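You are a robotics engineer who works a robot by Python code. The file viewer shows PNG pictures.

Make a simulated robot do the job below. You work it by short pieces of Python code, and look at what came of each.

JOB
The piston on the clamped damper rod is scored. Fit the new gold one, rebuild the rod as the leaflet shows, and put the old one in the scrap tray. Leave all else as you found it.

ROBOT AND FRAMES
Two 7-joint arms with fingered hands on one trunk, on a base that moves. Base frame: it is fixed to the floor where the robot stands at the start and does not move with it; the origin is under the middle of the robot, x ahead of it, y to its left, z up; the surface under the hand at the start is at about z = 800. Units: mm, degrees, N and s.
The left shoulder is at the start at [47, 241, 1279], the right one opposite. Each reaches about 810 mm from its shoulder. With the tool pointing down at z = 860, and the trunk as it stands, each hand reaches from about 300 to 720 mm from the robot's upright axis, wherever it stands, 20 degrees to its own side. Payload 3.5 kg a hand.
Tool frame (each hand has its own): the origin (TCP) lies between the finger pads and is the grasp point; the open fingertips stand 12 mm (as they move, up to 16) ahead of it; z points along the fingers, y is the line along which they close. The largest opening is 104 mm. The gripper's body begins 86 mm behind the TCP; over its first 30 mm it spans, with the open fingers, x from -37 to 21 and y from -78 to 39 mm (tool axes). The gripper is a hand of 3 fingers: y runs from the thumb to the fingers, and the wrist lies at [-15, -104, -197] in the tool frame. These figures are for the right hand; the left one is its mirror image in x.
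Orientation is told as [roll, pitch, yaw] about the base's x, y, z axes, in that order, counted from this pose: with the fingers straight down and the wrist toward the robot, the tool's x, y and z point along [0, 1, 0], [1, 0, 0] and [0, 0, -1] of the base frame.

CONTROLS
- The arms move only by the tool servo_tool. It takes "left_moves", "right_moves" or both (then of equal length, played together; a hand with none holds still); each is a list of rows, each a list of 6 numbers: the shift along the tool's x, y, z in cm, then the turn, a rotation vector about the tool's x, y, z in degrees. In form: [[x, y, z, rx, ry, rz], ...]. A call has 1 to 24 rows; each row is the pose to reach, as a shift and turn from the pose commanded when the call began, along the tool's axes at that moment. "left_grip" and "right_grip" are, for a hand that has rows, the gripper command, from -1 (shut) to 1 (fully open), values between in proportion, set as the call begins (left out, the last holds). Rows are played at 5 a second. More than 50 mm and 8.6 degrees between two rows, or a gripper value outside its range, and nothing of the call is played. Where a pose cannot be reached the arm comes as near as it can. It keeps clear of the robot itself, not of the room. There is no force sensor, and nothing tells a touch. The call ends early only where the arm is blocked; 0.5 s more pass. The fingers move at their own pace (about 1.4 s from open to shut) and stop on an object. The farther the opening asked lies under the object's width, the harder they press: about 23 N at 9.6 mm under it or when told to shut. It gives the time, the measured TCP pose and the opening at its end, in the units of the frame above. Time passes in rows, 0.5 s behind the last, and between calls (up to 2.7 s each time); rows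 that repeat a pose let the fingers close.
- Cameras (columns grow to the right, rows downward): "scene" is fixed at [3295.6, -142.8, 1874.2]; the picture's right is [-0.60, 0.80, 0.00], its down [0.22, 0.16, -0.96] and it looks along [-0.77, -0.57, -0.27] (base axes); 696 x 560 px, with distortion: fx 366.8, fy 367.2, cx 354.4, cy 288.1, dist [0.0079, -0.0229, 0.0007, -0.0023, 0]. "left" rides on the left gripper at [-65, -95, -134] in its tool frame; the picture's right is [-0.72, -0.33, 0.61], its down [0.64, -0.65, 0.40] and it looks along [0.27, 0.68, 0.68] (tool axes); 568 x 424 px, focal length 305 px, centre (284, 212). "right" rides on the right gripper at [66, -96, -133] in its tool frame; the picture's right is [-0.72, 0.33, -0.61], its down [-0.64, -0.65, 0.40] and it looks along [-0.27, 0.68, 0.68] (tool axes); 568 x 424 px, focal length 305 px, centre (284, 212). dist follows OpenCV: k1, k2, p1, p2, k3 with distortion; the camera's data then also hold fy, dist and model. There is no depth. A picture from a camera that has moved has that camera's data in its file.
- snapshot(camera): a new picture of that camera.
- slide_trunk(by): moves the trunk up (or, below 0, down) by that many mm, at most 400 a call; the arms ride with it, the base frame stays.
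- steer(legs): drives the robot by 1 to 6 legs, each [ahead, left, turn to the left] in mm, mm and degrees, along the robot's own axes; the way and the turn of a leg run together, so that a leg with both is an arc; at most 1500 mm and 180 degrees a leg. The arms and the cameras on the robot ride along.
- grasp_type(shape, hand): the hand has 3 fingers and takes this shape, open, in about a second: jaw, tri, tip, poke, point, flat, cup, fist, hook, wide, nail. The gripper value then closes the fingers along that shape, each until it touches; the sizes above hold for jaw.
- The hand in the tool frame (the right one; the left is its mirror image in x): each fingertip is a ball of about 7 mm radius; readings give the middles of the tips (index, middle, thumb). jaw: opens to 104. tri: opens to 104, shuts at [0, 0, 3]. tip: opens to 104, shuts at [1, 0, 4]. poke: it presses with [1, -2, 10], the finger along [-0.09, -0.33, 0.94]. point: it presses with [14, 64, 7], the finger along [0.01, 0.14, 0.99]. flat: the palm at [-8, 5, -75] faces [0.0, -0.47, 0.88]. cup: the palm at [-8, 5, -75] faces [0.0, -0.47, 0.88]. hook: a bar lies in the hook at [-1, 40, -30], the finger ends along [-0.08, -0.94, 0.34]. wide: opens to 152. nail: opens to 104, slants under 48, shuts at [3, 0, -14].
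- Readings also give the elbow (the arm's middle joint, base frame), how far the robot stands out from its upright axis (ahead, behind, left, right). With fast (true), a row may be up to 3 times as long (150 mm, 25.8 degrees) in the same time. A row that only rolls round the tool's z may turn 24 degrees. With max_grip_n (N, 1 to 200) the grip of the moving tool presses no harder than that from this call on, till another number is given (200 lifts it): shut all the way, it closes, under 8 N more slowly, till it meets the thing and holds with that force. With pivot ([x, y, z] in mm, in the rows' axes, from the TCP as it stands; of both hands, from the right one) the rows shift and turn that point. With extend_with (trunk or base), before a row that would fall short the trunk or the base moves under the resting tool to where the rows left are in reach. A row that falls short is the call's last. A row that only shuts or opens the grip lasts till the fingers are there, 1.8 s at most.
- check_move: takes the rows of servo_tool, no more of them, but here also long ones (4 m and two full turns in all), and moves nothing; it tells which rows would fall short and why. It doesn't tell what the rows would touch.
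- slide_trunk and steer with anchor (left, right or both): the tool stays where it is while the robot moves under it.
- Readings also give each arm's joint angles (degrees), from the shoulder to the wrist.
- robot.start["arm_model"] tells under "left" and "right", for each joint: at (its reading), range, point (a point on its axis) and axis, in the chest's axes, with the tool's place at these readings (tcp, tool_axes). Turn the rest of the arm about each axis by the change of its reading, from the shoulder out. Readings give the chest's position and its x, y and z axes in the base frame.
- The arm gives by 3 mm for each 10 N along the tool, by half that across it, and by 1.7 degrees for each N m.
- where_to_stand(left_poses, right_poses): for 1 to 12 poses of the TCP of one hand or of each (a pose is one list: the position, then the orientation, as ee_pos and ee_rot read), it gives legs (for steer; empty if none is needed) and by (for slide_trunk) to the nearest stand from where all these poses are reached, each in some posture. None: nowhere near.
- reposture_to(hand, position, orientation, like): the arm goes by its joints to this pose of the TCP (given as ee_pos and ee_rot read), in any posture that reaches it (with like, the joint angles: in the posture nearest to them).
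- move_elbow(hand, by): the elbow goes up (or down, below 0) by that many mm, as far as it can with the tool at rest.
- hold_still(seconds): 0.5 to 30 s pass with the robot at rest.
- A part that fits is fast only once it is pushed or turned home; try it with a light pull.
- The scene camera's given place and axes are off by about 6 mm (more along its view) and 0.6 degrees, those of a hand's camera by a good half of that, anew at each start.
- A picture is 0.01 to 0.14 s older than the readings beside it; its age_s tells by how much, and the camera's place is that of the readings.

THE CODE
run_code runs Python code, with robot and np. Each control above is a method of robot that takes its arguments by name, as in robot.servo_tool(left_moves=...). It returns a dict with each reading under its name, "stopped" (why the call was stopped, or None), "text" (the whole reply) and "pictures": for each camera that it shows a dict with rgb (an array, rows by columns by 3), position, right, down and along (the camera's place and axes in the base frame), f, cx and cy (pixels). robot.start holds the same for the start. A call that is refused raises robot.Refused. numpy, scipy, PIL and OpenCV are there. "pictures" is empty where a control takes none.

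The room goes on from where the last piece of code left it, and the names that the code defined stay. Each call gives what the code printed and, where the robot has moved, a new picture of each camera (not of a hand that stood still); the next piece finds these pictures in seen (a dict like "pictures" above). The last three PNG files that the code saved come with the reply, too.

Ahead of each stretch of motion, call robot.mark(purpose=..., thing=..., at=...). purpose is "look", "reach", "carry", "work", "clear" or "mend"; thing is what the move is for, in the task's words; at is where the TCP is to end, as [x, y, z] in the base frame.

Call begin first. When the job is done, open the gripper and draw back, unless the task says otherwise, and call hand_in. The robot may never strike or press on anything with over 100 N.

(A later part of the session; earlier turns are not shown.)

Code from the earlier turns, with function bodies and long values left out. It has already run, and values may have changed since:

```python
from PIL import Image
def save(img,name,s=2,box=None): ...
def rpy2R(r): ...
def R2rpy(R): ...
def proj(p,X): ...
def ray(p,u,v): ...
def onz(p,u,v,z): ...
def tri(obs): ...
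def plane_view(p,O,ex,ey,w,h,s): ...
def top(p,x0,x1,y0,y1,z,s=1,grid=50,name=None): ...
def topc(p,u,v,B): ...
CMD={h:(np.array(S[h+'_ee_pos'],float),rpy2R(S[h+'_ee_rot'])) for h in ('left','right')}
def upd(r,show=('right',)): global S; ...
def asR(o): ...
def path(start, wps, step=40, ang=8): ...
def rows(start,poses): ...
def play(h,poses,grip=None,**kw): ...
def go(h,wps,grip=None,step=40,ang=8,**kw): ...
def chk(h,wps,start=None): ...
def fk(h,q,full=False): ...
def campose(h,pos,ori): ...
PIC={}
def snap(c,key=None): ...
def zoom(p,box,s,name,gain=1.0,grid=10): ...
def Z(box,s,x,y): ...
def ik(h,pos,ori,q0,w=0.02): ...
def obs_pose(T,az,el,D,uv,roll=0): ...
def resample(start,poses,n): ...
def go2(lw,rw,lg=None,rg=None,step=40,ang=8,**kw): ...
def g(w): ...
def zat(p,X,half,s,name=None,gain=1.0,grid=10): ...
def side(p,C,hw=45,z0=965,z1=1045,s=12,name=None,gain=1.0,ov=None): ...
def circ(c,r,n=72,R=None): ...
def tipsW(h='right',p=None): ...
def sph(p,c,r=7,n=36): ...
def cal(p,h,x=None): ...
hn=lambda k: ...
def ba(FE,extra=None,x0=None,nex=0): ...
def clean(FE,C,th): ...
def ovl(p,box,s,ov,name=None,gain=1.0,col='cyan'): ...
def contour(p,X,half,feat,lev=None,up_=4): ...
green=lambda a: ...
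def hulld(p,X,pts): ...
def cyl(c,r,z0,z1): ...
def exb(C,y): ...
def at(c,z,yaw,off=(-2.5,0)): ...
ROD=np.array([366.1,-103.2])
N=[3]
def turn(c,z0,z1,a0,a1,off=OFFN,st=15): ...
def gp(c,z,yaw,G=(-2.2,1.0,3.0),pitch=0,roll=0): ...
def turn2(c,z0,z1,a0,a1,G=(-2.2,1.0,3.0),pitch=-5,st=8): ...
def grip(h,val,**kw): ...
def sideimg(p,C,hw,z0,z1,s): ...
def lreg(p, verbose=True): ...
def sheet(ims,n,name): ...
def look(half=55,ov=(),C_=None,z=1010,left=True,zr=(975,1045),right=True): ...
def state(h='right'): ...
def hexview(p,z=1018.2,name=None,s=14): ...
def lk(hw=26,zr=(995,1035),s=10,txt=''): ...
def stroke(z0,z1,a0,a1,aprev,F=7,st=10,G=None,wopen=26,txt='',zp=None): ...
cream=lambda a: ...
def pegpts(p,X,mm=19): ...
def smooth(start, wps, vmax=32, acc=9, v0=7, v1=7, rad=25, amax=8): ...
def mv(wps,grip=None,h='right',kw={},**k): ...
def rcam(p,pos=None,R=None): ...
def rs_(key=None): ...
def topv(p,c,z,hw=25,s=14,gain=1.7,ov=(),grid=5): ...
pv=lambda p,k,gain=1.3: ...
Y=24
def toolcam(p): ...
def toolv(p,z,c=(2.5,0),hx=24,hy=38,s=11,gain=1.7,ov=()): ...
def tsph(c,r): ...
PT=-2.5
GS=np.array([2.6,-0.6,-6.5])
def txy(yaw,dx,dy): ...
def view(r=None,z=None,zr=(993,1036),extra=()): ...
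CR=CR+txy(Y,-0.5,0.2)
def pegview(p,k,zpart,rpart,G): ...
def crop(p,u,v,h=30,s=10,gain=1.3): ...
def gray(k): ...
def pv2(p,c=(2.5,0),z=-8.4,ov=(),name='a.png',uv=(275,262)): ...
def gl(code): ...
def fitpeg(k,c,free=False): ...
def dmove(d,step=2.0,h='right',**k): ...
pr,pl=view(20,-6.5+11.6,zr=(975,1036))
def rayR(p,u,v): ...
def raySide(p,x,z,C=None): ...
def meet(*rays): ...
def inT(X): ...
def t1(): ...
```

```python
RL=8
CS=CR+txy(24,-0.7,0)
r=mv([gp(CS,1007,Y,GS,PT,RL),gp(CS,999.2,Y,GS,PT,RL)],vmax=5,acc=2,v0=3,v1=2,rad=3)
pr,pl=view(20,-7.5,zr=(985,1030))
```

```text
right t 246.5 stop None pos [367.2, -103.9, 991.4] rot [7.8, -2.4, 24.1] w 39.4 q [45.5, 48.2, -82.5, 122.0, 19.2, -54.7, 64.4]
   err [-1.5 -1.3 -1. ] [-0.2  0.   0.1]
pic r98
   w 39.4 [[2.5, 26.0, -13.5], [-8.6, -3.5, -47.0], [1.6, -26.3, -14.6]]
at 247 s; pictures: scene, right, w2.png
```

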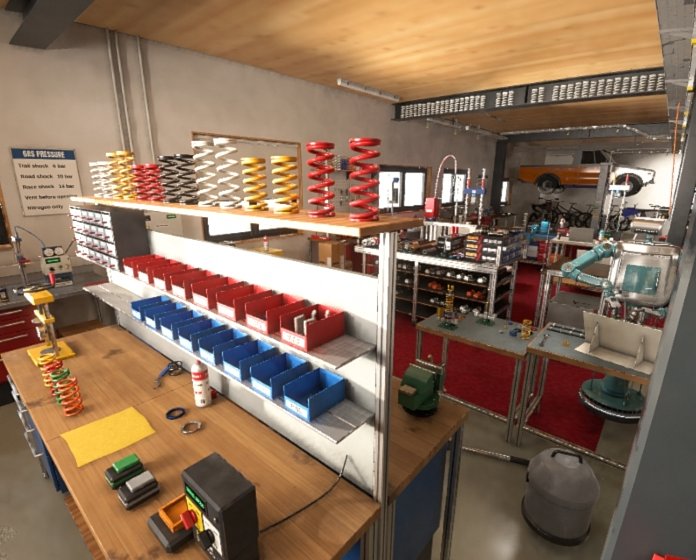

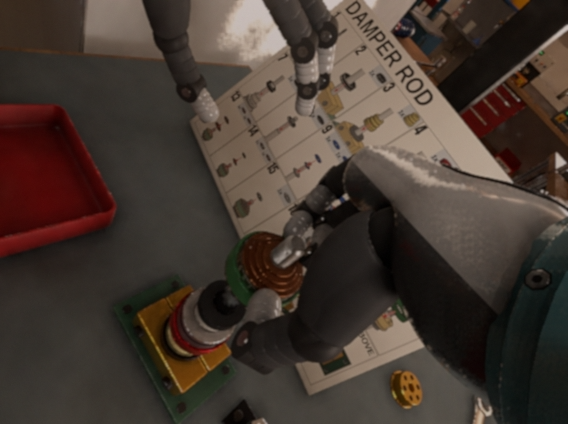

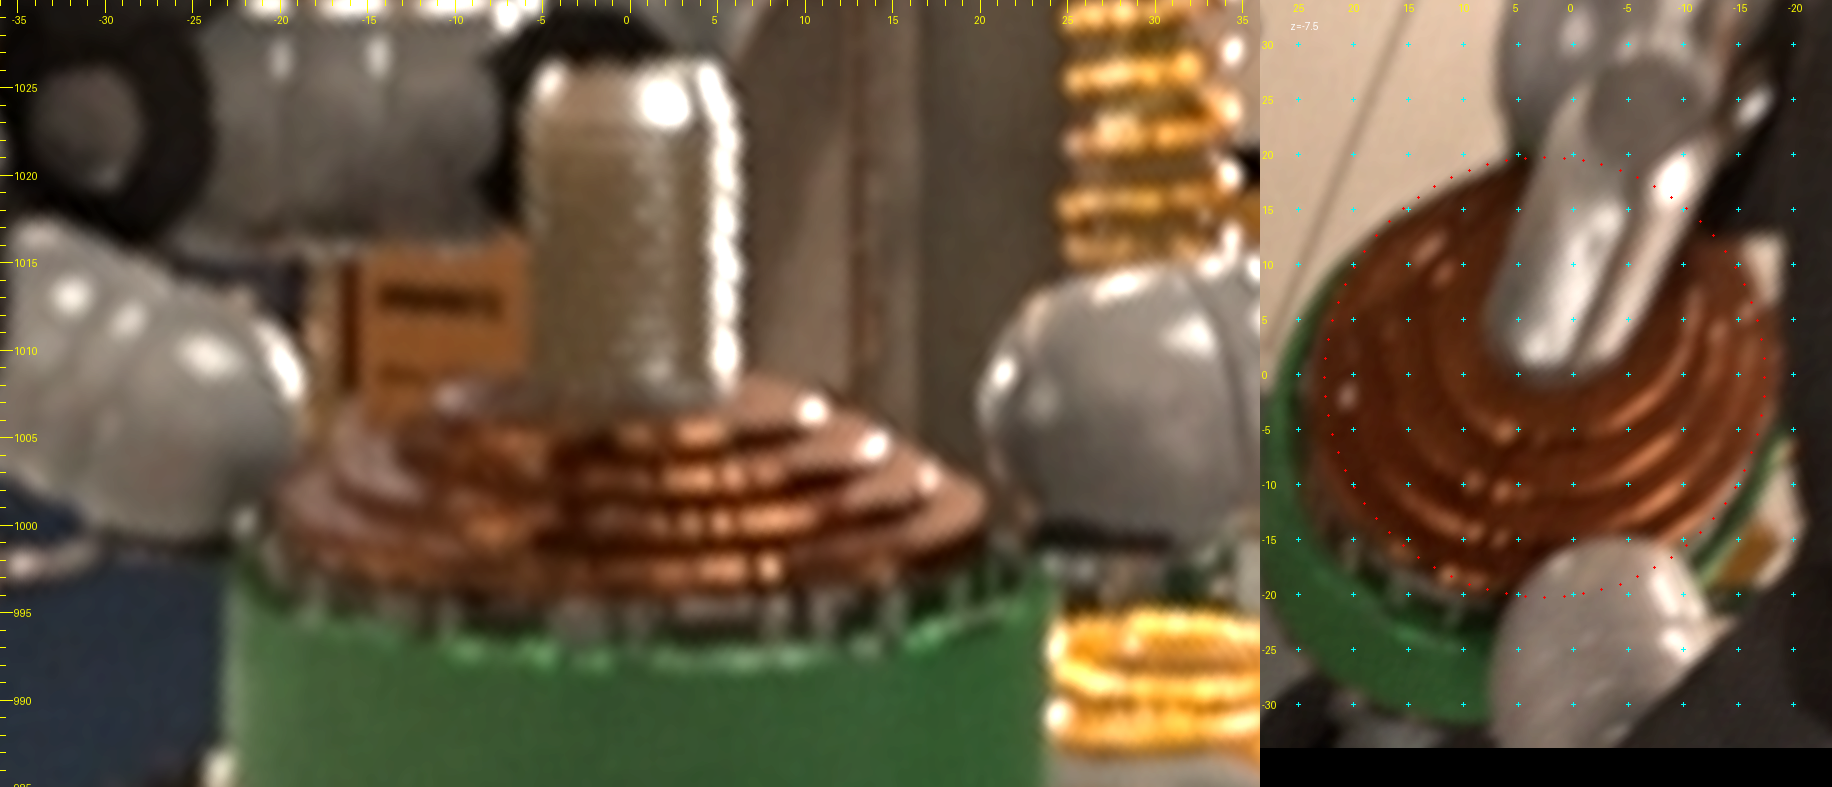

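```python
r=go('right',[gp(CS,998.4,Y,GS,PT,RL)])
r=grip('right',g(26),max_grip_n=12)
pr,pl=view(20,-7.5,zr=(985,1030))
```

```text
right t 247.0 stop None pos [367.1, -103.9, 991.2] rot [7.8, -2.3, 24.1] w 39.4 q [45.5, 48.2, -82.5, 122.0, 19.2, -54.7, 64.3]
   err [-1.6 -1.3 -0.4] [-0.3  0.1  0.1]
right t 248.1 stop None pos [366.6, -105.1, 992.8] rot [7.8, -2.4, 24.1] w 25.9 q [45.5, 48.4, -82.5, 122.2, 19.2, -54.7, 64.3]
   tips [[3.2, 15.2, -16.3], [-8.9, -2.4, -51.8], [1.9, -21.5, -15.6]] [[379.4, -98.3, 1010.0], [369.0, -121.4, 1042.8], [346.5, -114.4, 1007.6]]
pic r99
   w 25.9 [[3.2, 15.2, -16.3], [-8.9, -2.4, -51.8], [1.9, -21.5, -15.6]]
at 249 s; pictures: scene, right, w0.png
```

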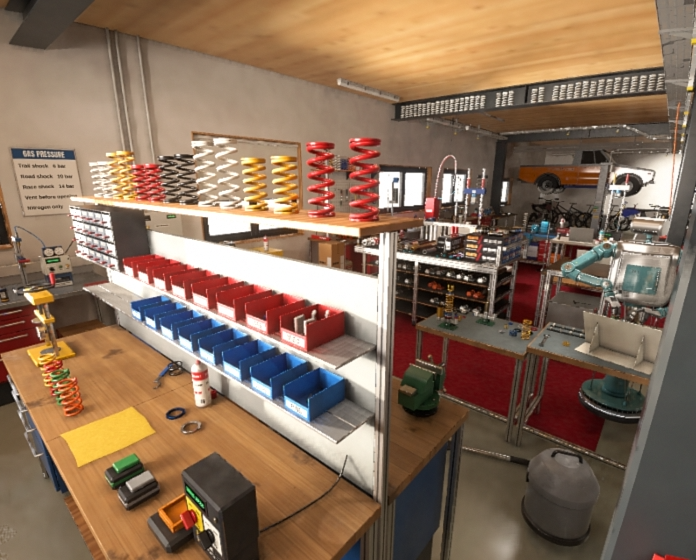

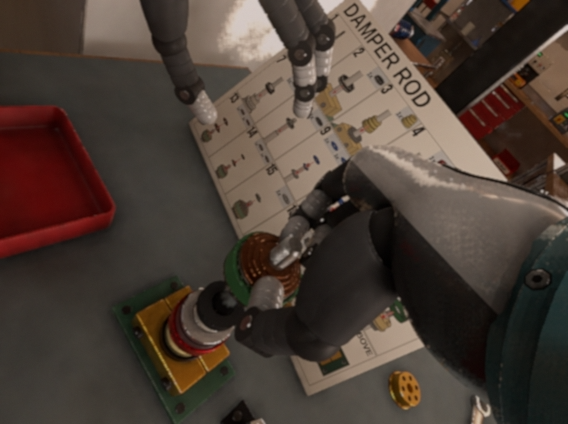

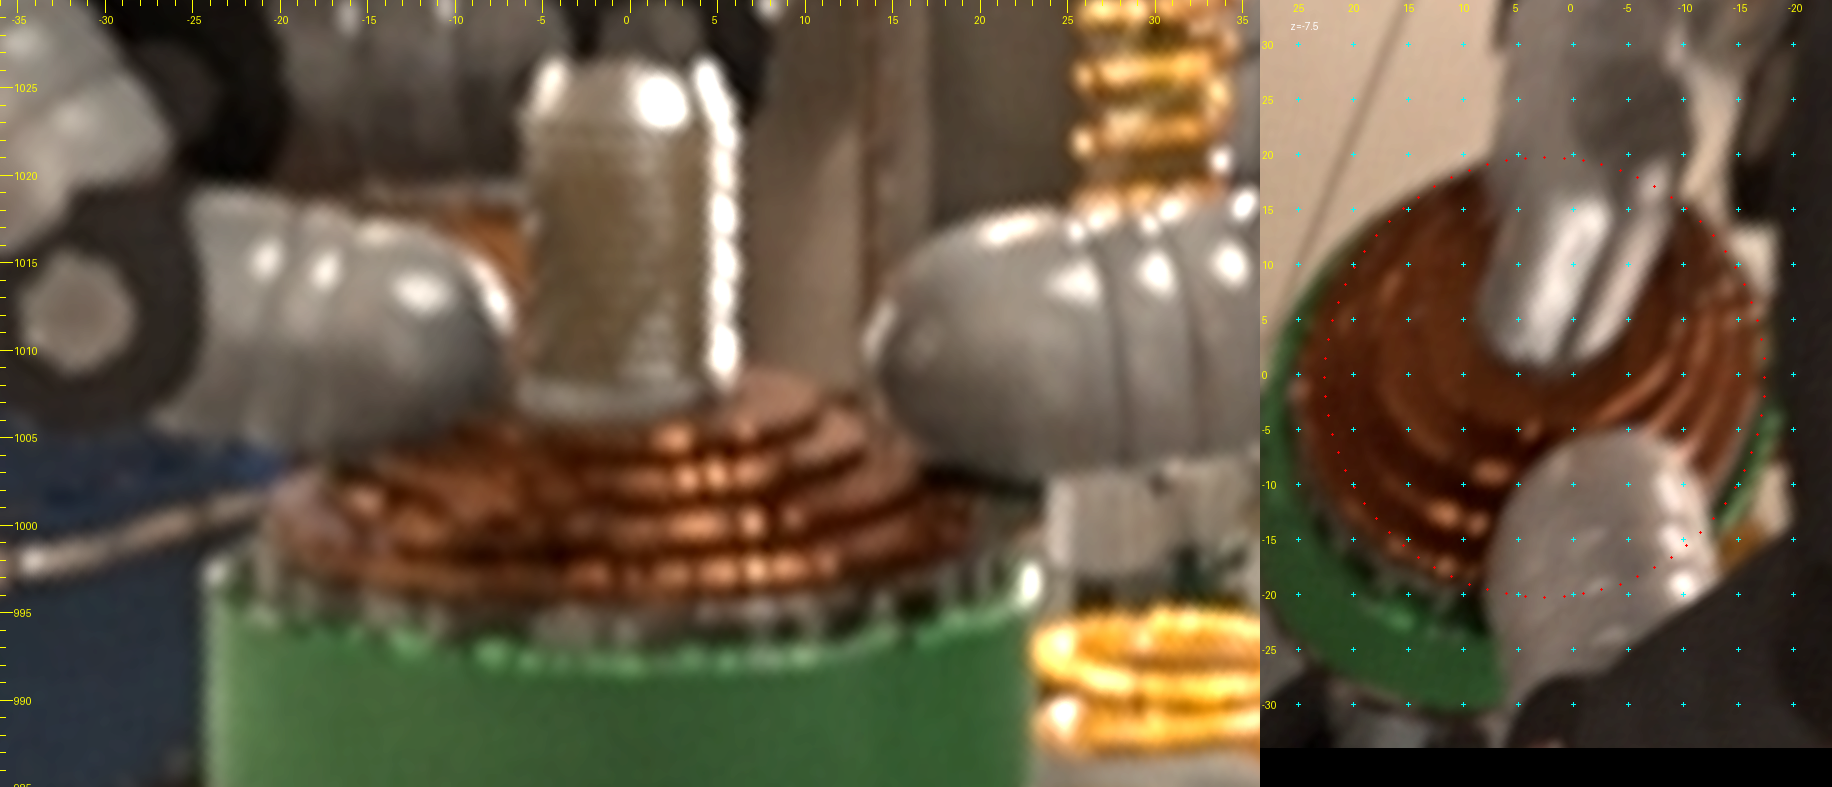

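```python
def t1():
    out=[]
    for k,z0 in (('l97',1003),('l98',992.2),('l99',992.2)):
        p=lreg(PIC[k],False); im=side(p,ROD,38,z0,z0+20,25,None,gain=1.0)
        a=np.asarray(im).astype('f4')/255; a=np.clip(a*1.3,0,1)**0.6; out.append(Image.fromarray((a*255).astype('u1')))
    sheet(out,1,'a.png')
t1()
```

```text
at 249 s; pictures: a.png
```

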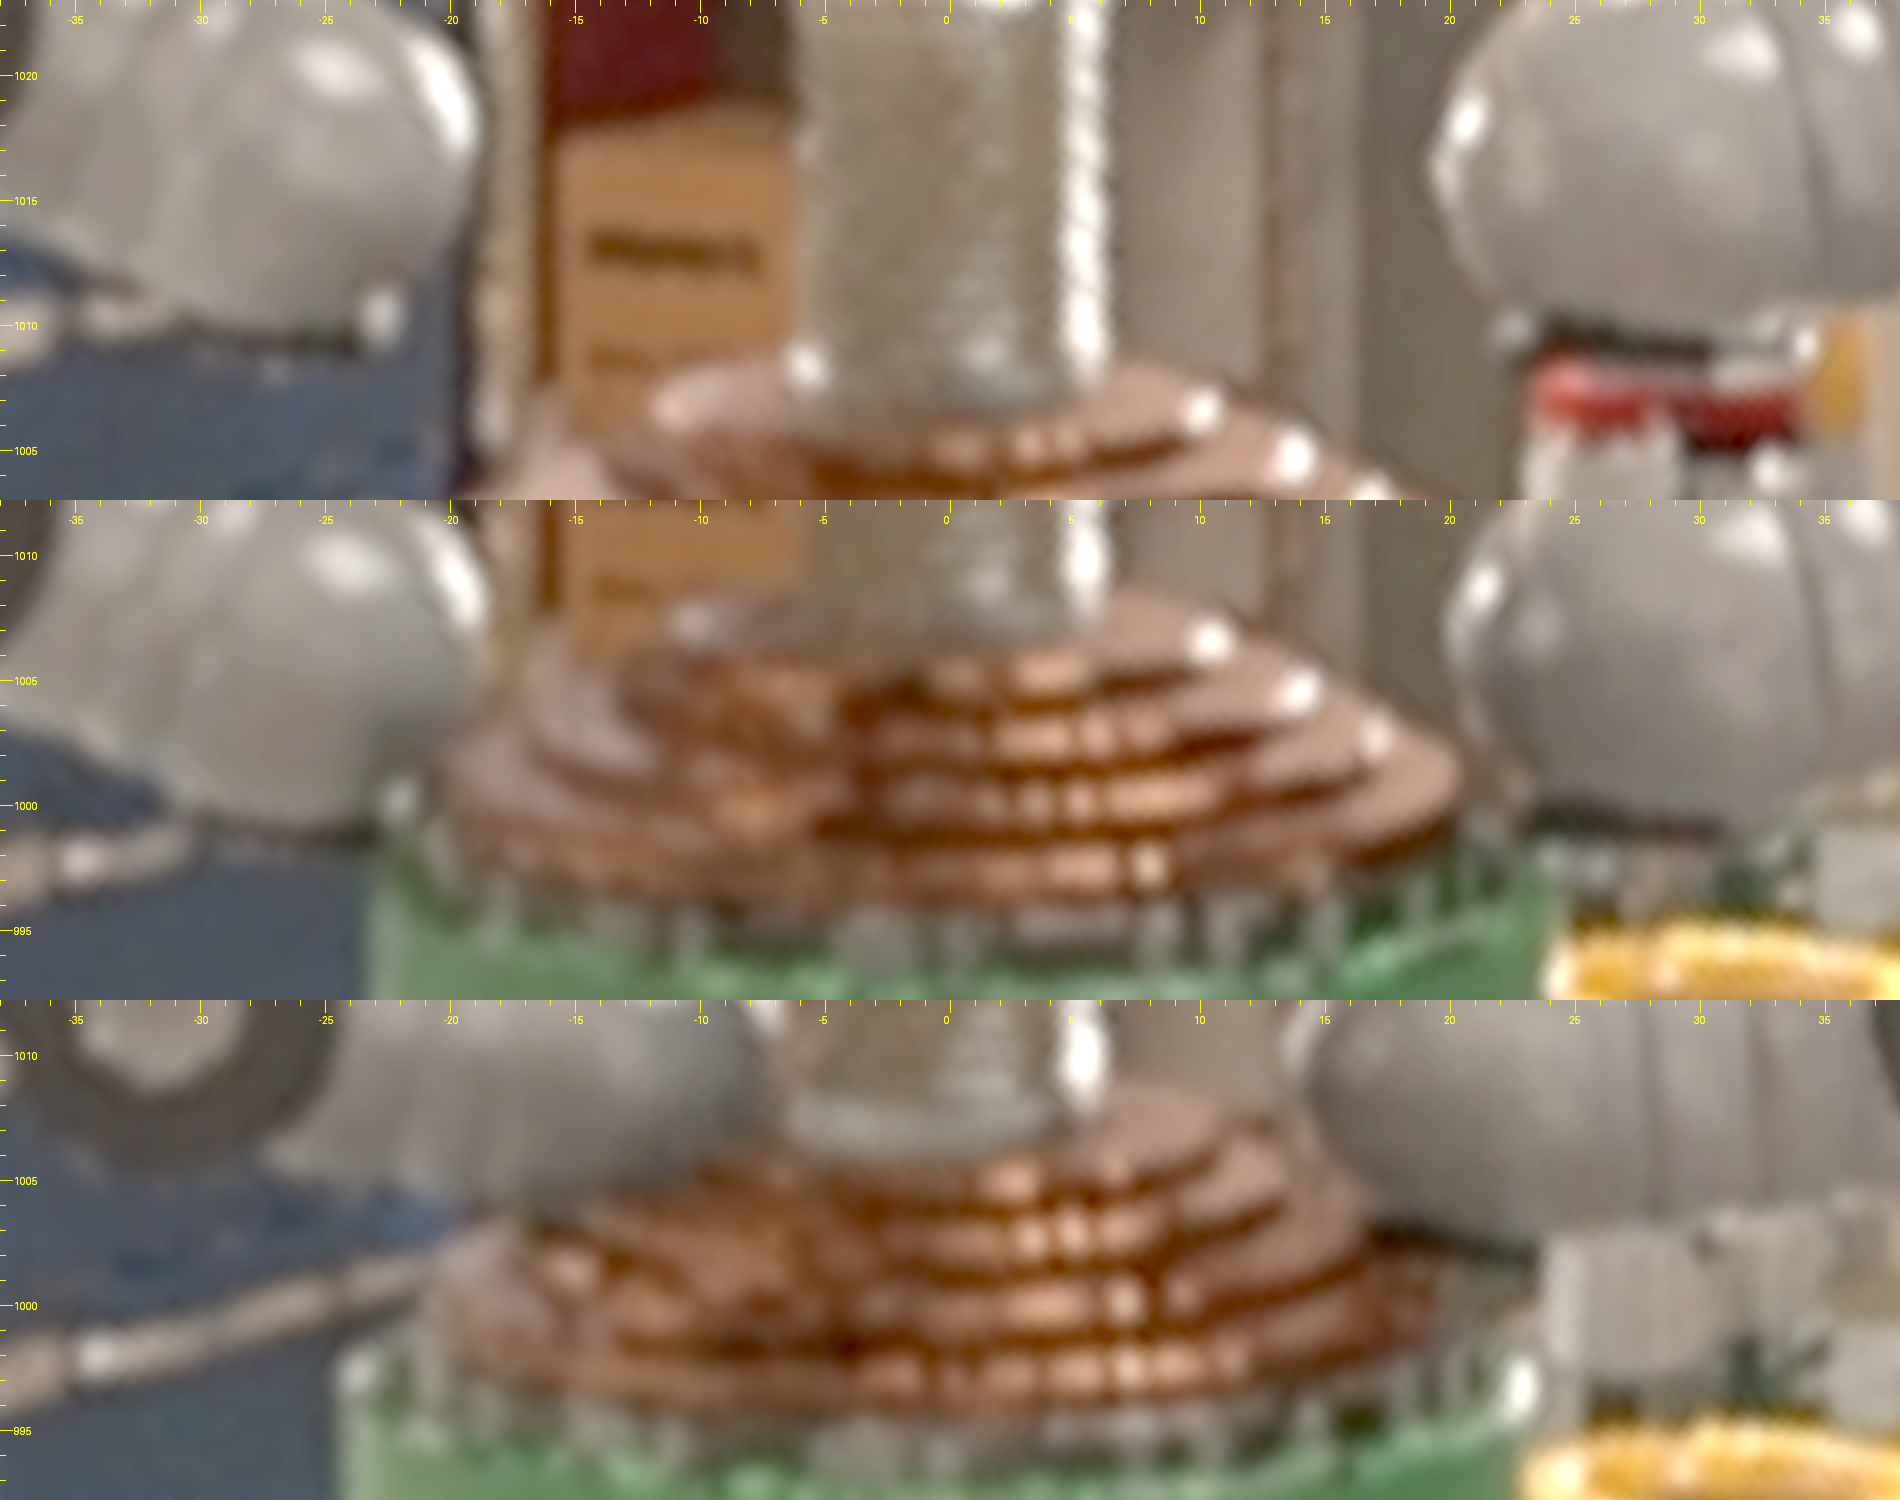

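```python
robot.mark(purpose='mend',thing='copper shims',at=list(gp(CS,998.0,Y,GS,-3,RL)[0]))
r=grip('right',g(39),max_grip_n=200)
r=go('right',[gp(CS,998.0,Y,GS,-3,RL)])
def zs(z0=992.2,keys=None,name='a.png',h=20):
    out=[]
    for k in keys:
        p=lreg(PIC[k],False); im=side(p,ROD,38,z0,z0+h,25,None,gain=1.0)
        a=np.asarray(im).astype('f4')/255; a=np.clip(a*1.3,0,1)**0.6; out.append(Image.fromarray((a*255).astype('u1')))
    sheet(out,1,name)
pr,pl=view(20,-7.5,zr=(985,1030)); zs(keys=['l98','l%d'%N[0]])
```

```text
right t 249.6 stop None pos [366.9, -104.6, 990.1] rot [7.9, -2.4, 24.1] w 43.3 q [45.3, 48.2, -82.6, 121.9, 18.8, -54.4, 64.4]
   tips [[1.5, 26.7, -14.5], [-9.5, -4.2, -47.3], [0.3, -29.5, -15.0]] [[390.9, -94.4, 1005.8], [367.8, -121.6, 1035.4], [340.1, -118.5, 1003.8]]
right t 250.1 stop None pos [367.3, -104.4, 990.2] rot [8.0, -2.9, 24.1] w 40.6 q [45.0, 48.2, -82.5, 121.8, 18.1, -54.0, 64.6]
   err [-1.4 -1.9 -1. ] [-0.   0.1  0.1]
pic r100
   w 40.6 [[1.9, 26.1, -14.2], [-9.5, -4.2, -47.3], [1.5, -27.4, -14.9]]
at 250 s; pictures: scene, right, w1.png, a.png
```

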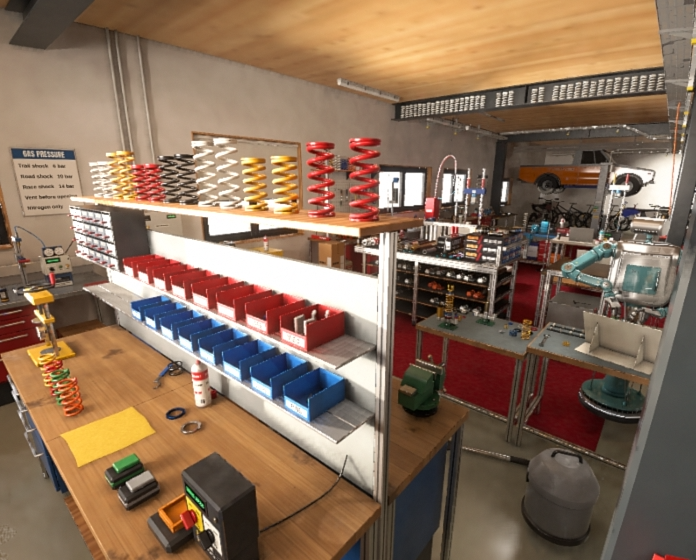

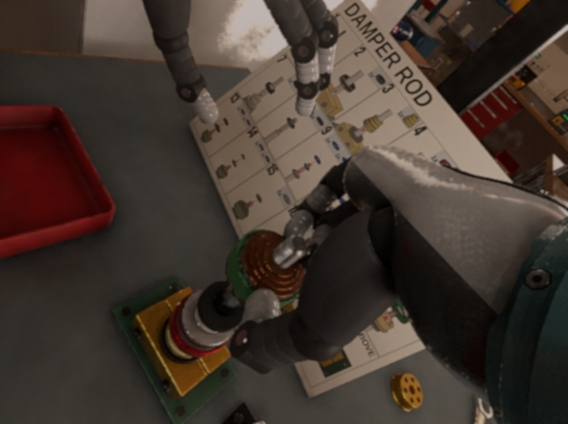

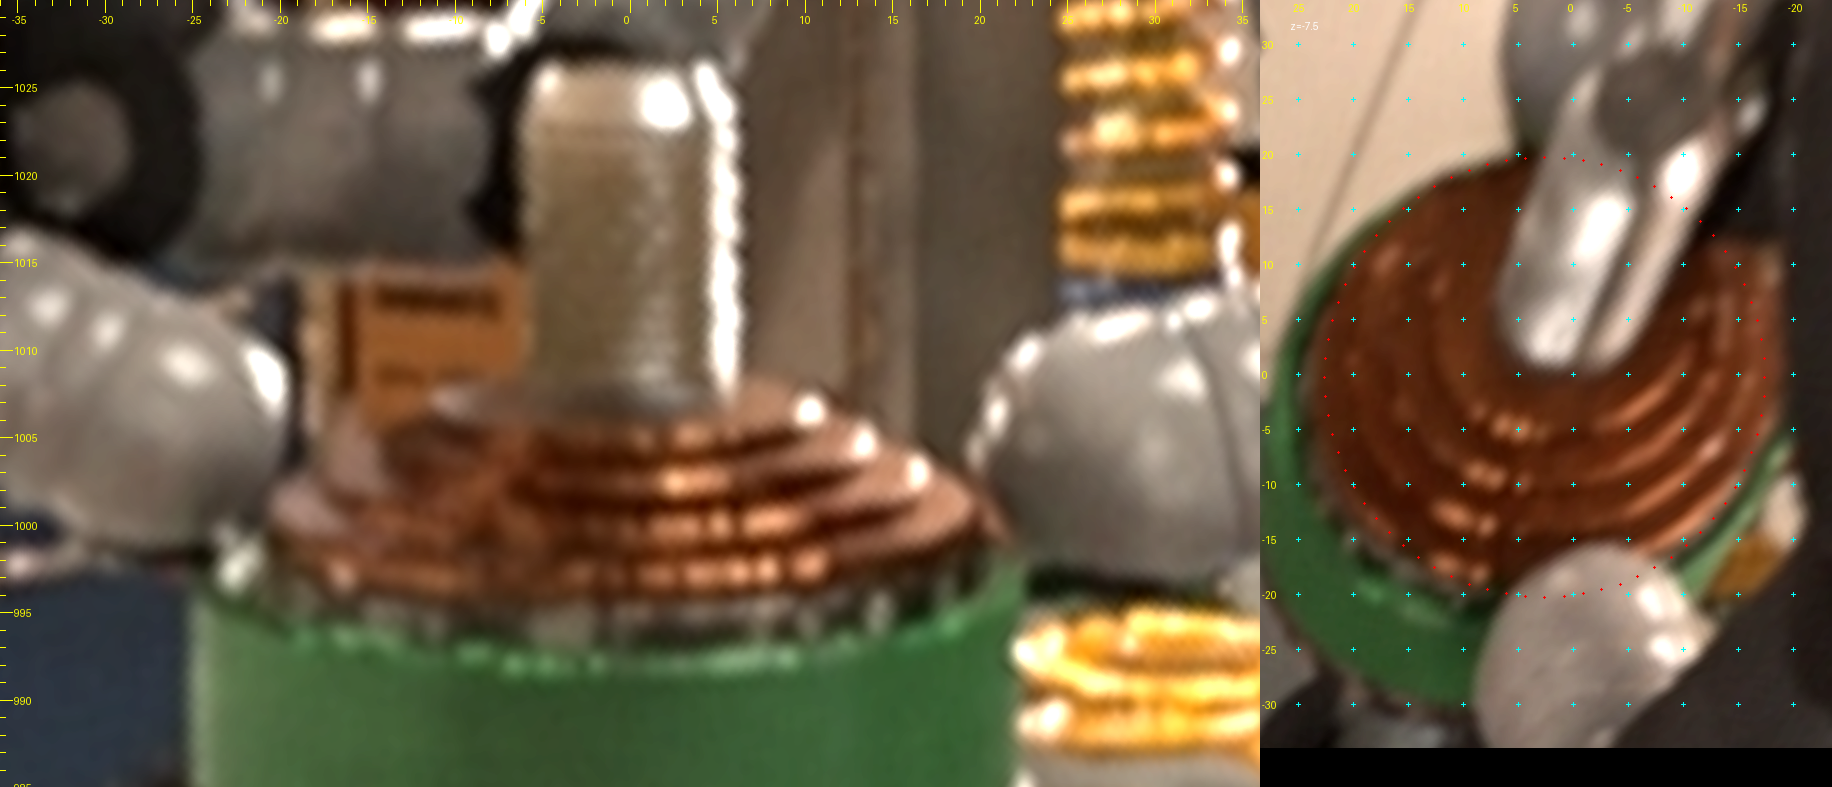

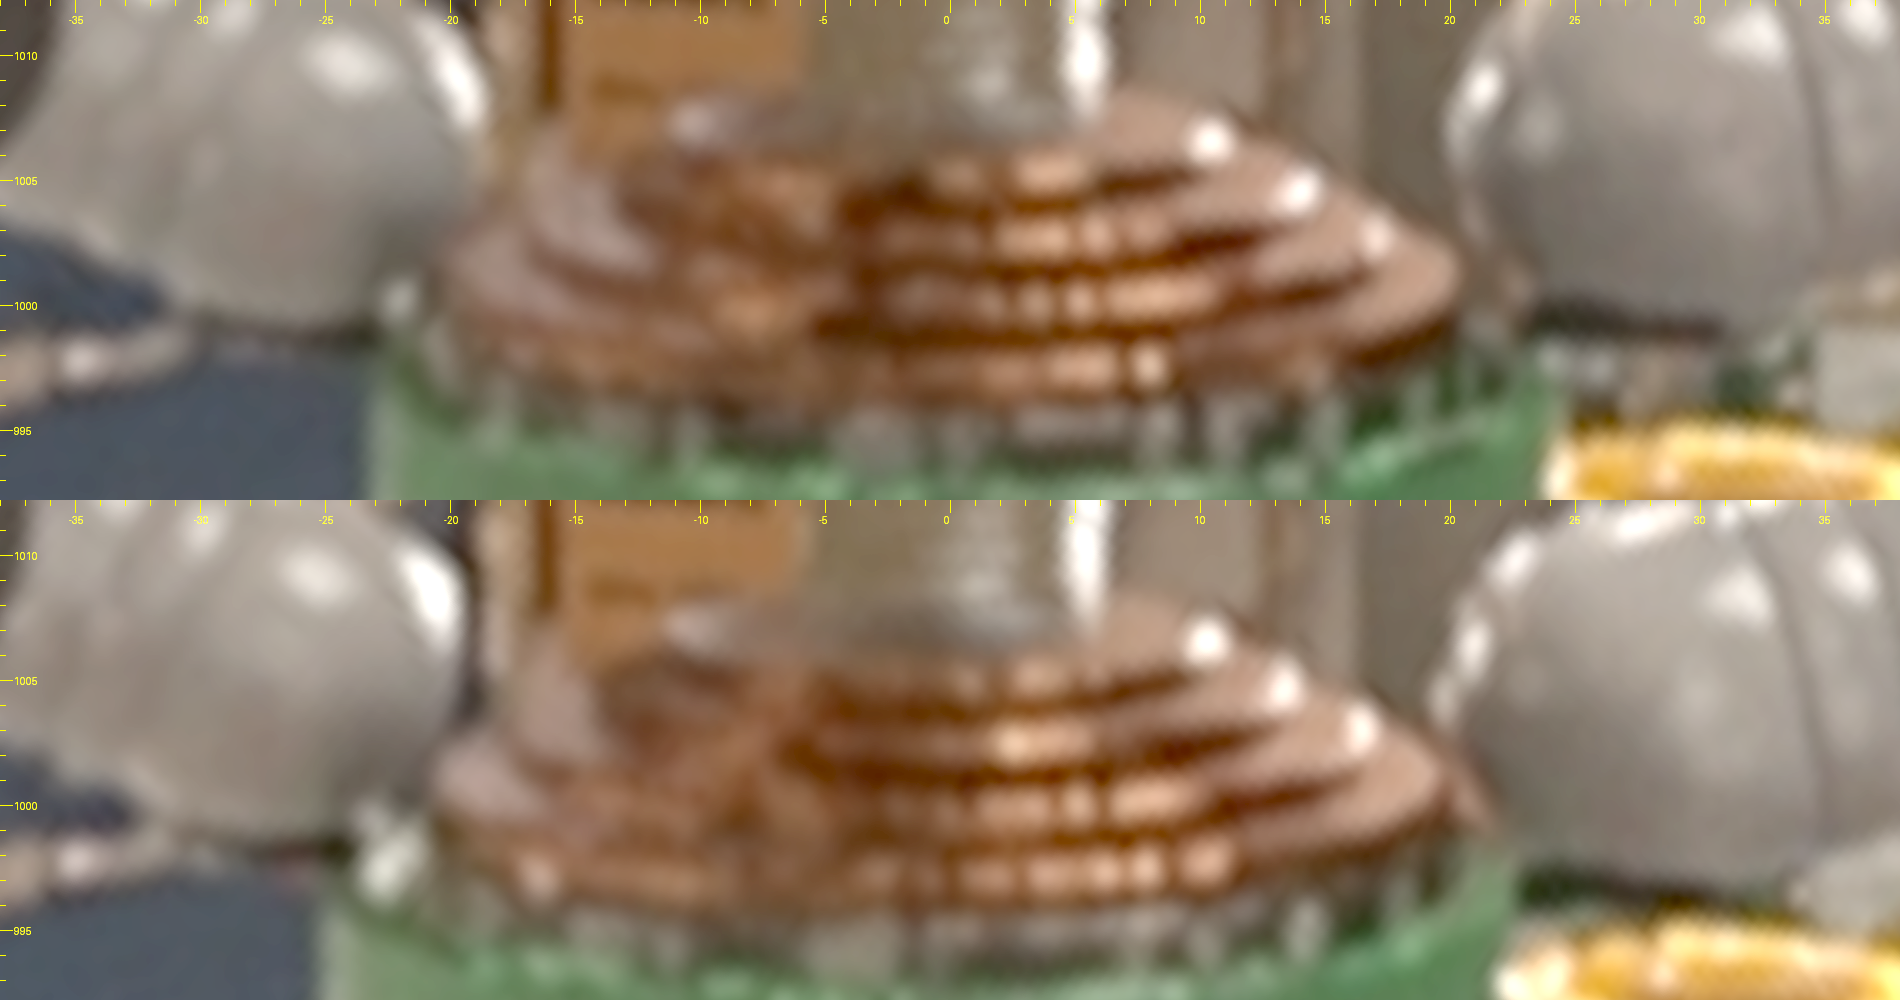

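```python
r=go('right',[gp(CS,998.7,Y,GS,-2.4,RL)])
pr,pl=view(20,-7.5,zr=(985,1030)); zs(keys=['l98','l100','l%d'%N[0]])
```

```text
right t 250.7 stop None pos [367.5, -102.2, 991.1] rot [8.0, -2.5, 24.1] w 40.5 q [45.4, 47.8, -82.5, 121.8, 18.9, -54.8, 64.4]
   err [-1.2  0.4 -0.8] [ 0.  -0.1  0.1]
pic r101
   w 40.5 [[1.9, 26.1, -14.2], [-9.5, -4.2, -47.3], [1.5, -27.4, -14.9]]
at 251 s; pictures: scene, w2.png, a.png
```

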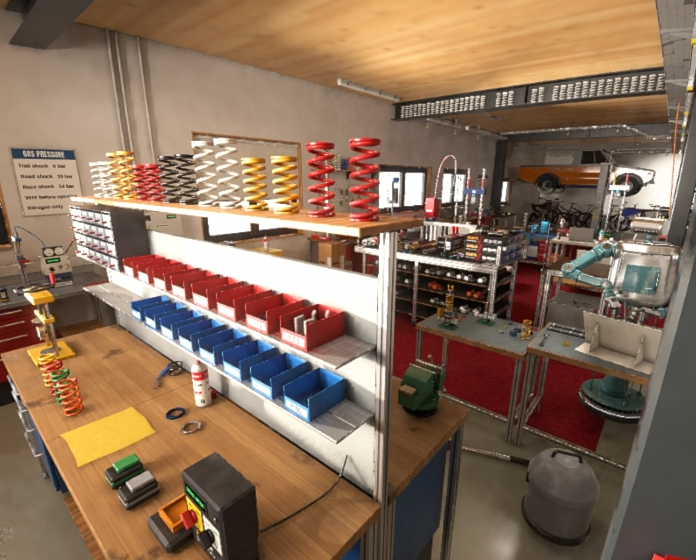

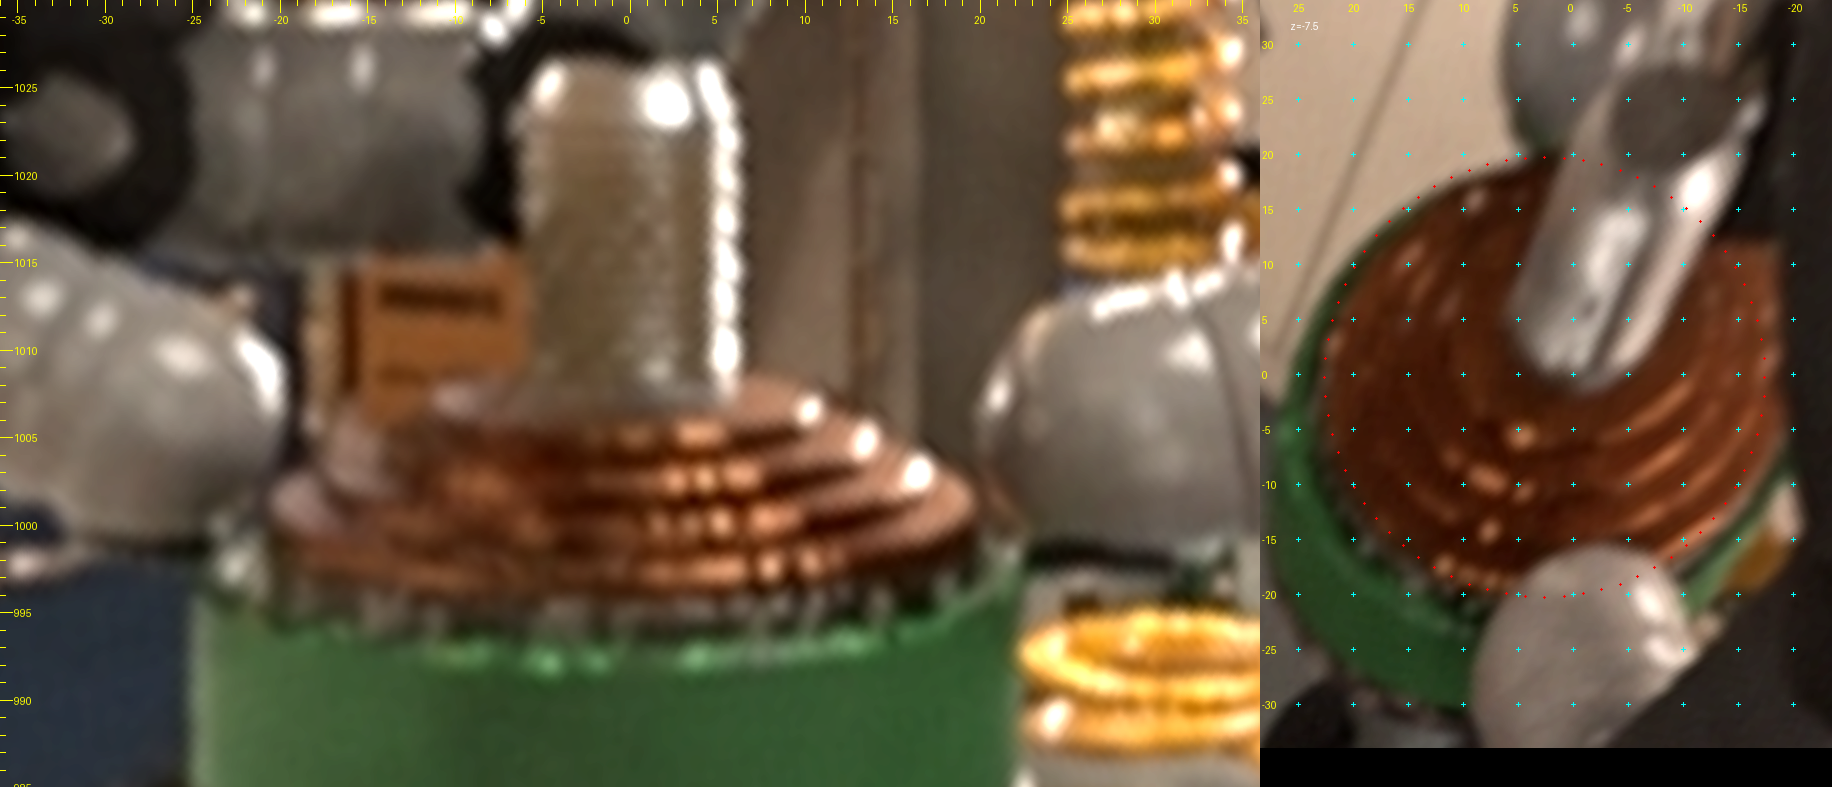

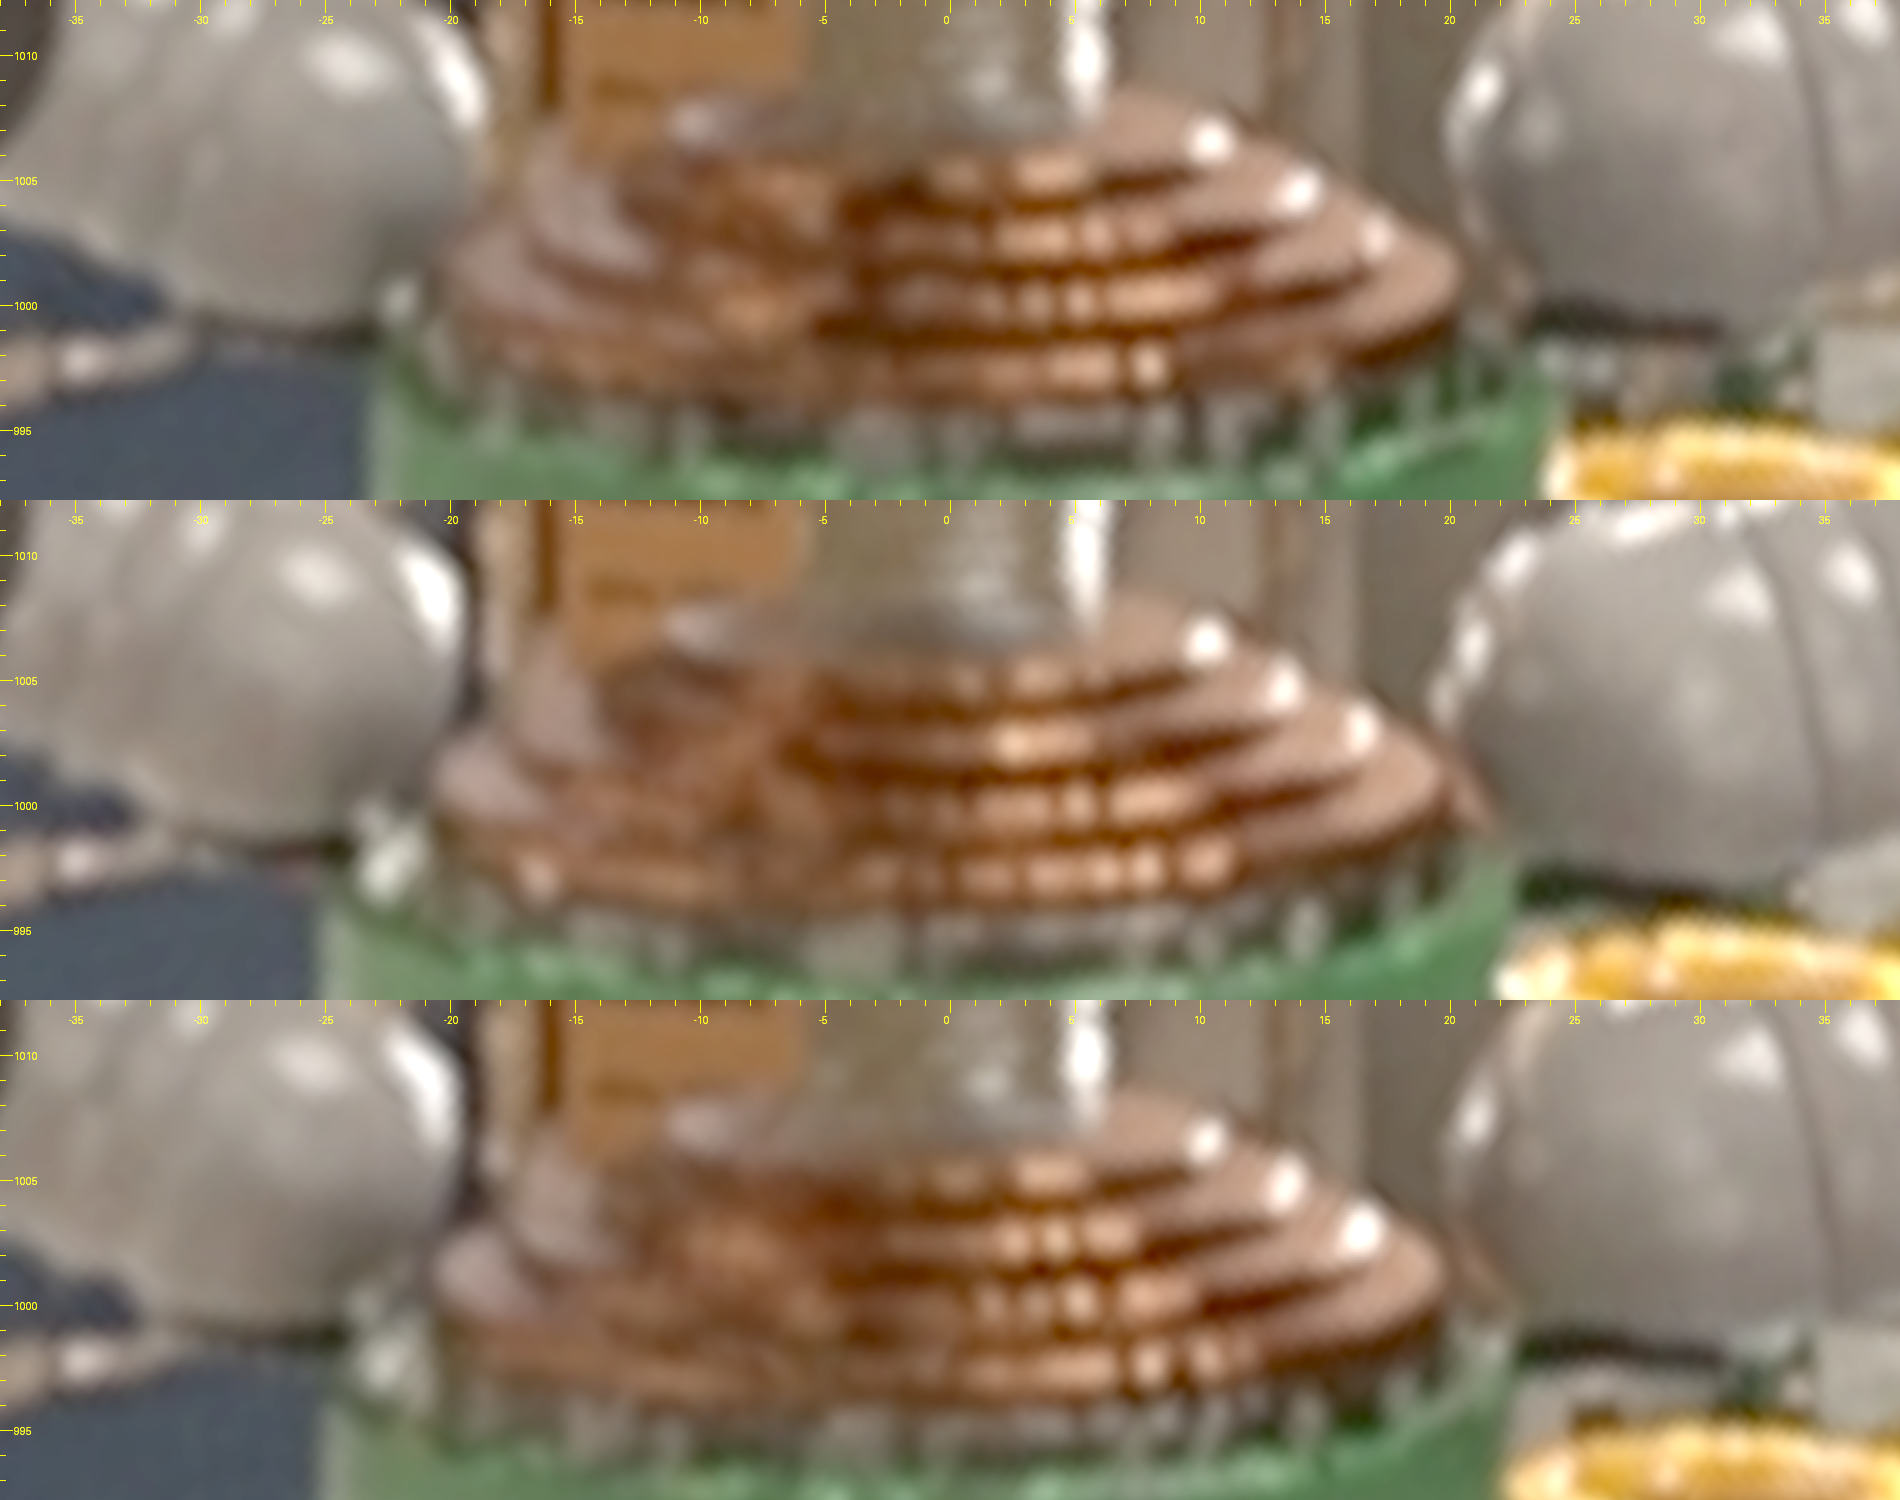

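```python
r=go('right',[gp(CS,998.5,Y,GS,-2.1,RL)],grip=g(33.5),max_grip_n=12)
pr,pl=view(20,-7.5,zr=(985,1030)); zs(keys=['l101','l%d'%N[0]])
```

```text
right t 251.4 stop None pos [365.4, -104.5, 991.3] rot [7.8, -2.0, 24.1] w 32.9 q [45.6, 48.0, -82.5, 121.9, 19.6, -55.0, 64.1]
   err [-3.2 -1.9 -0.4] [-0.2  0.   0.1]
pic r102
   w 32.9 [[2.2, 19.9, -15.4], [-9.4, -4.2, -51.4], [1.1, -23.5, -16.2]]
at 251 s; pictures: scene, right, w0.png, a.png
```

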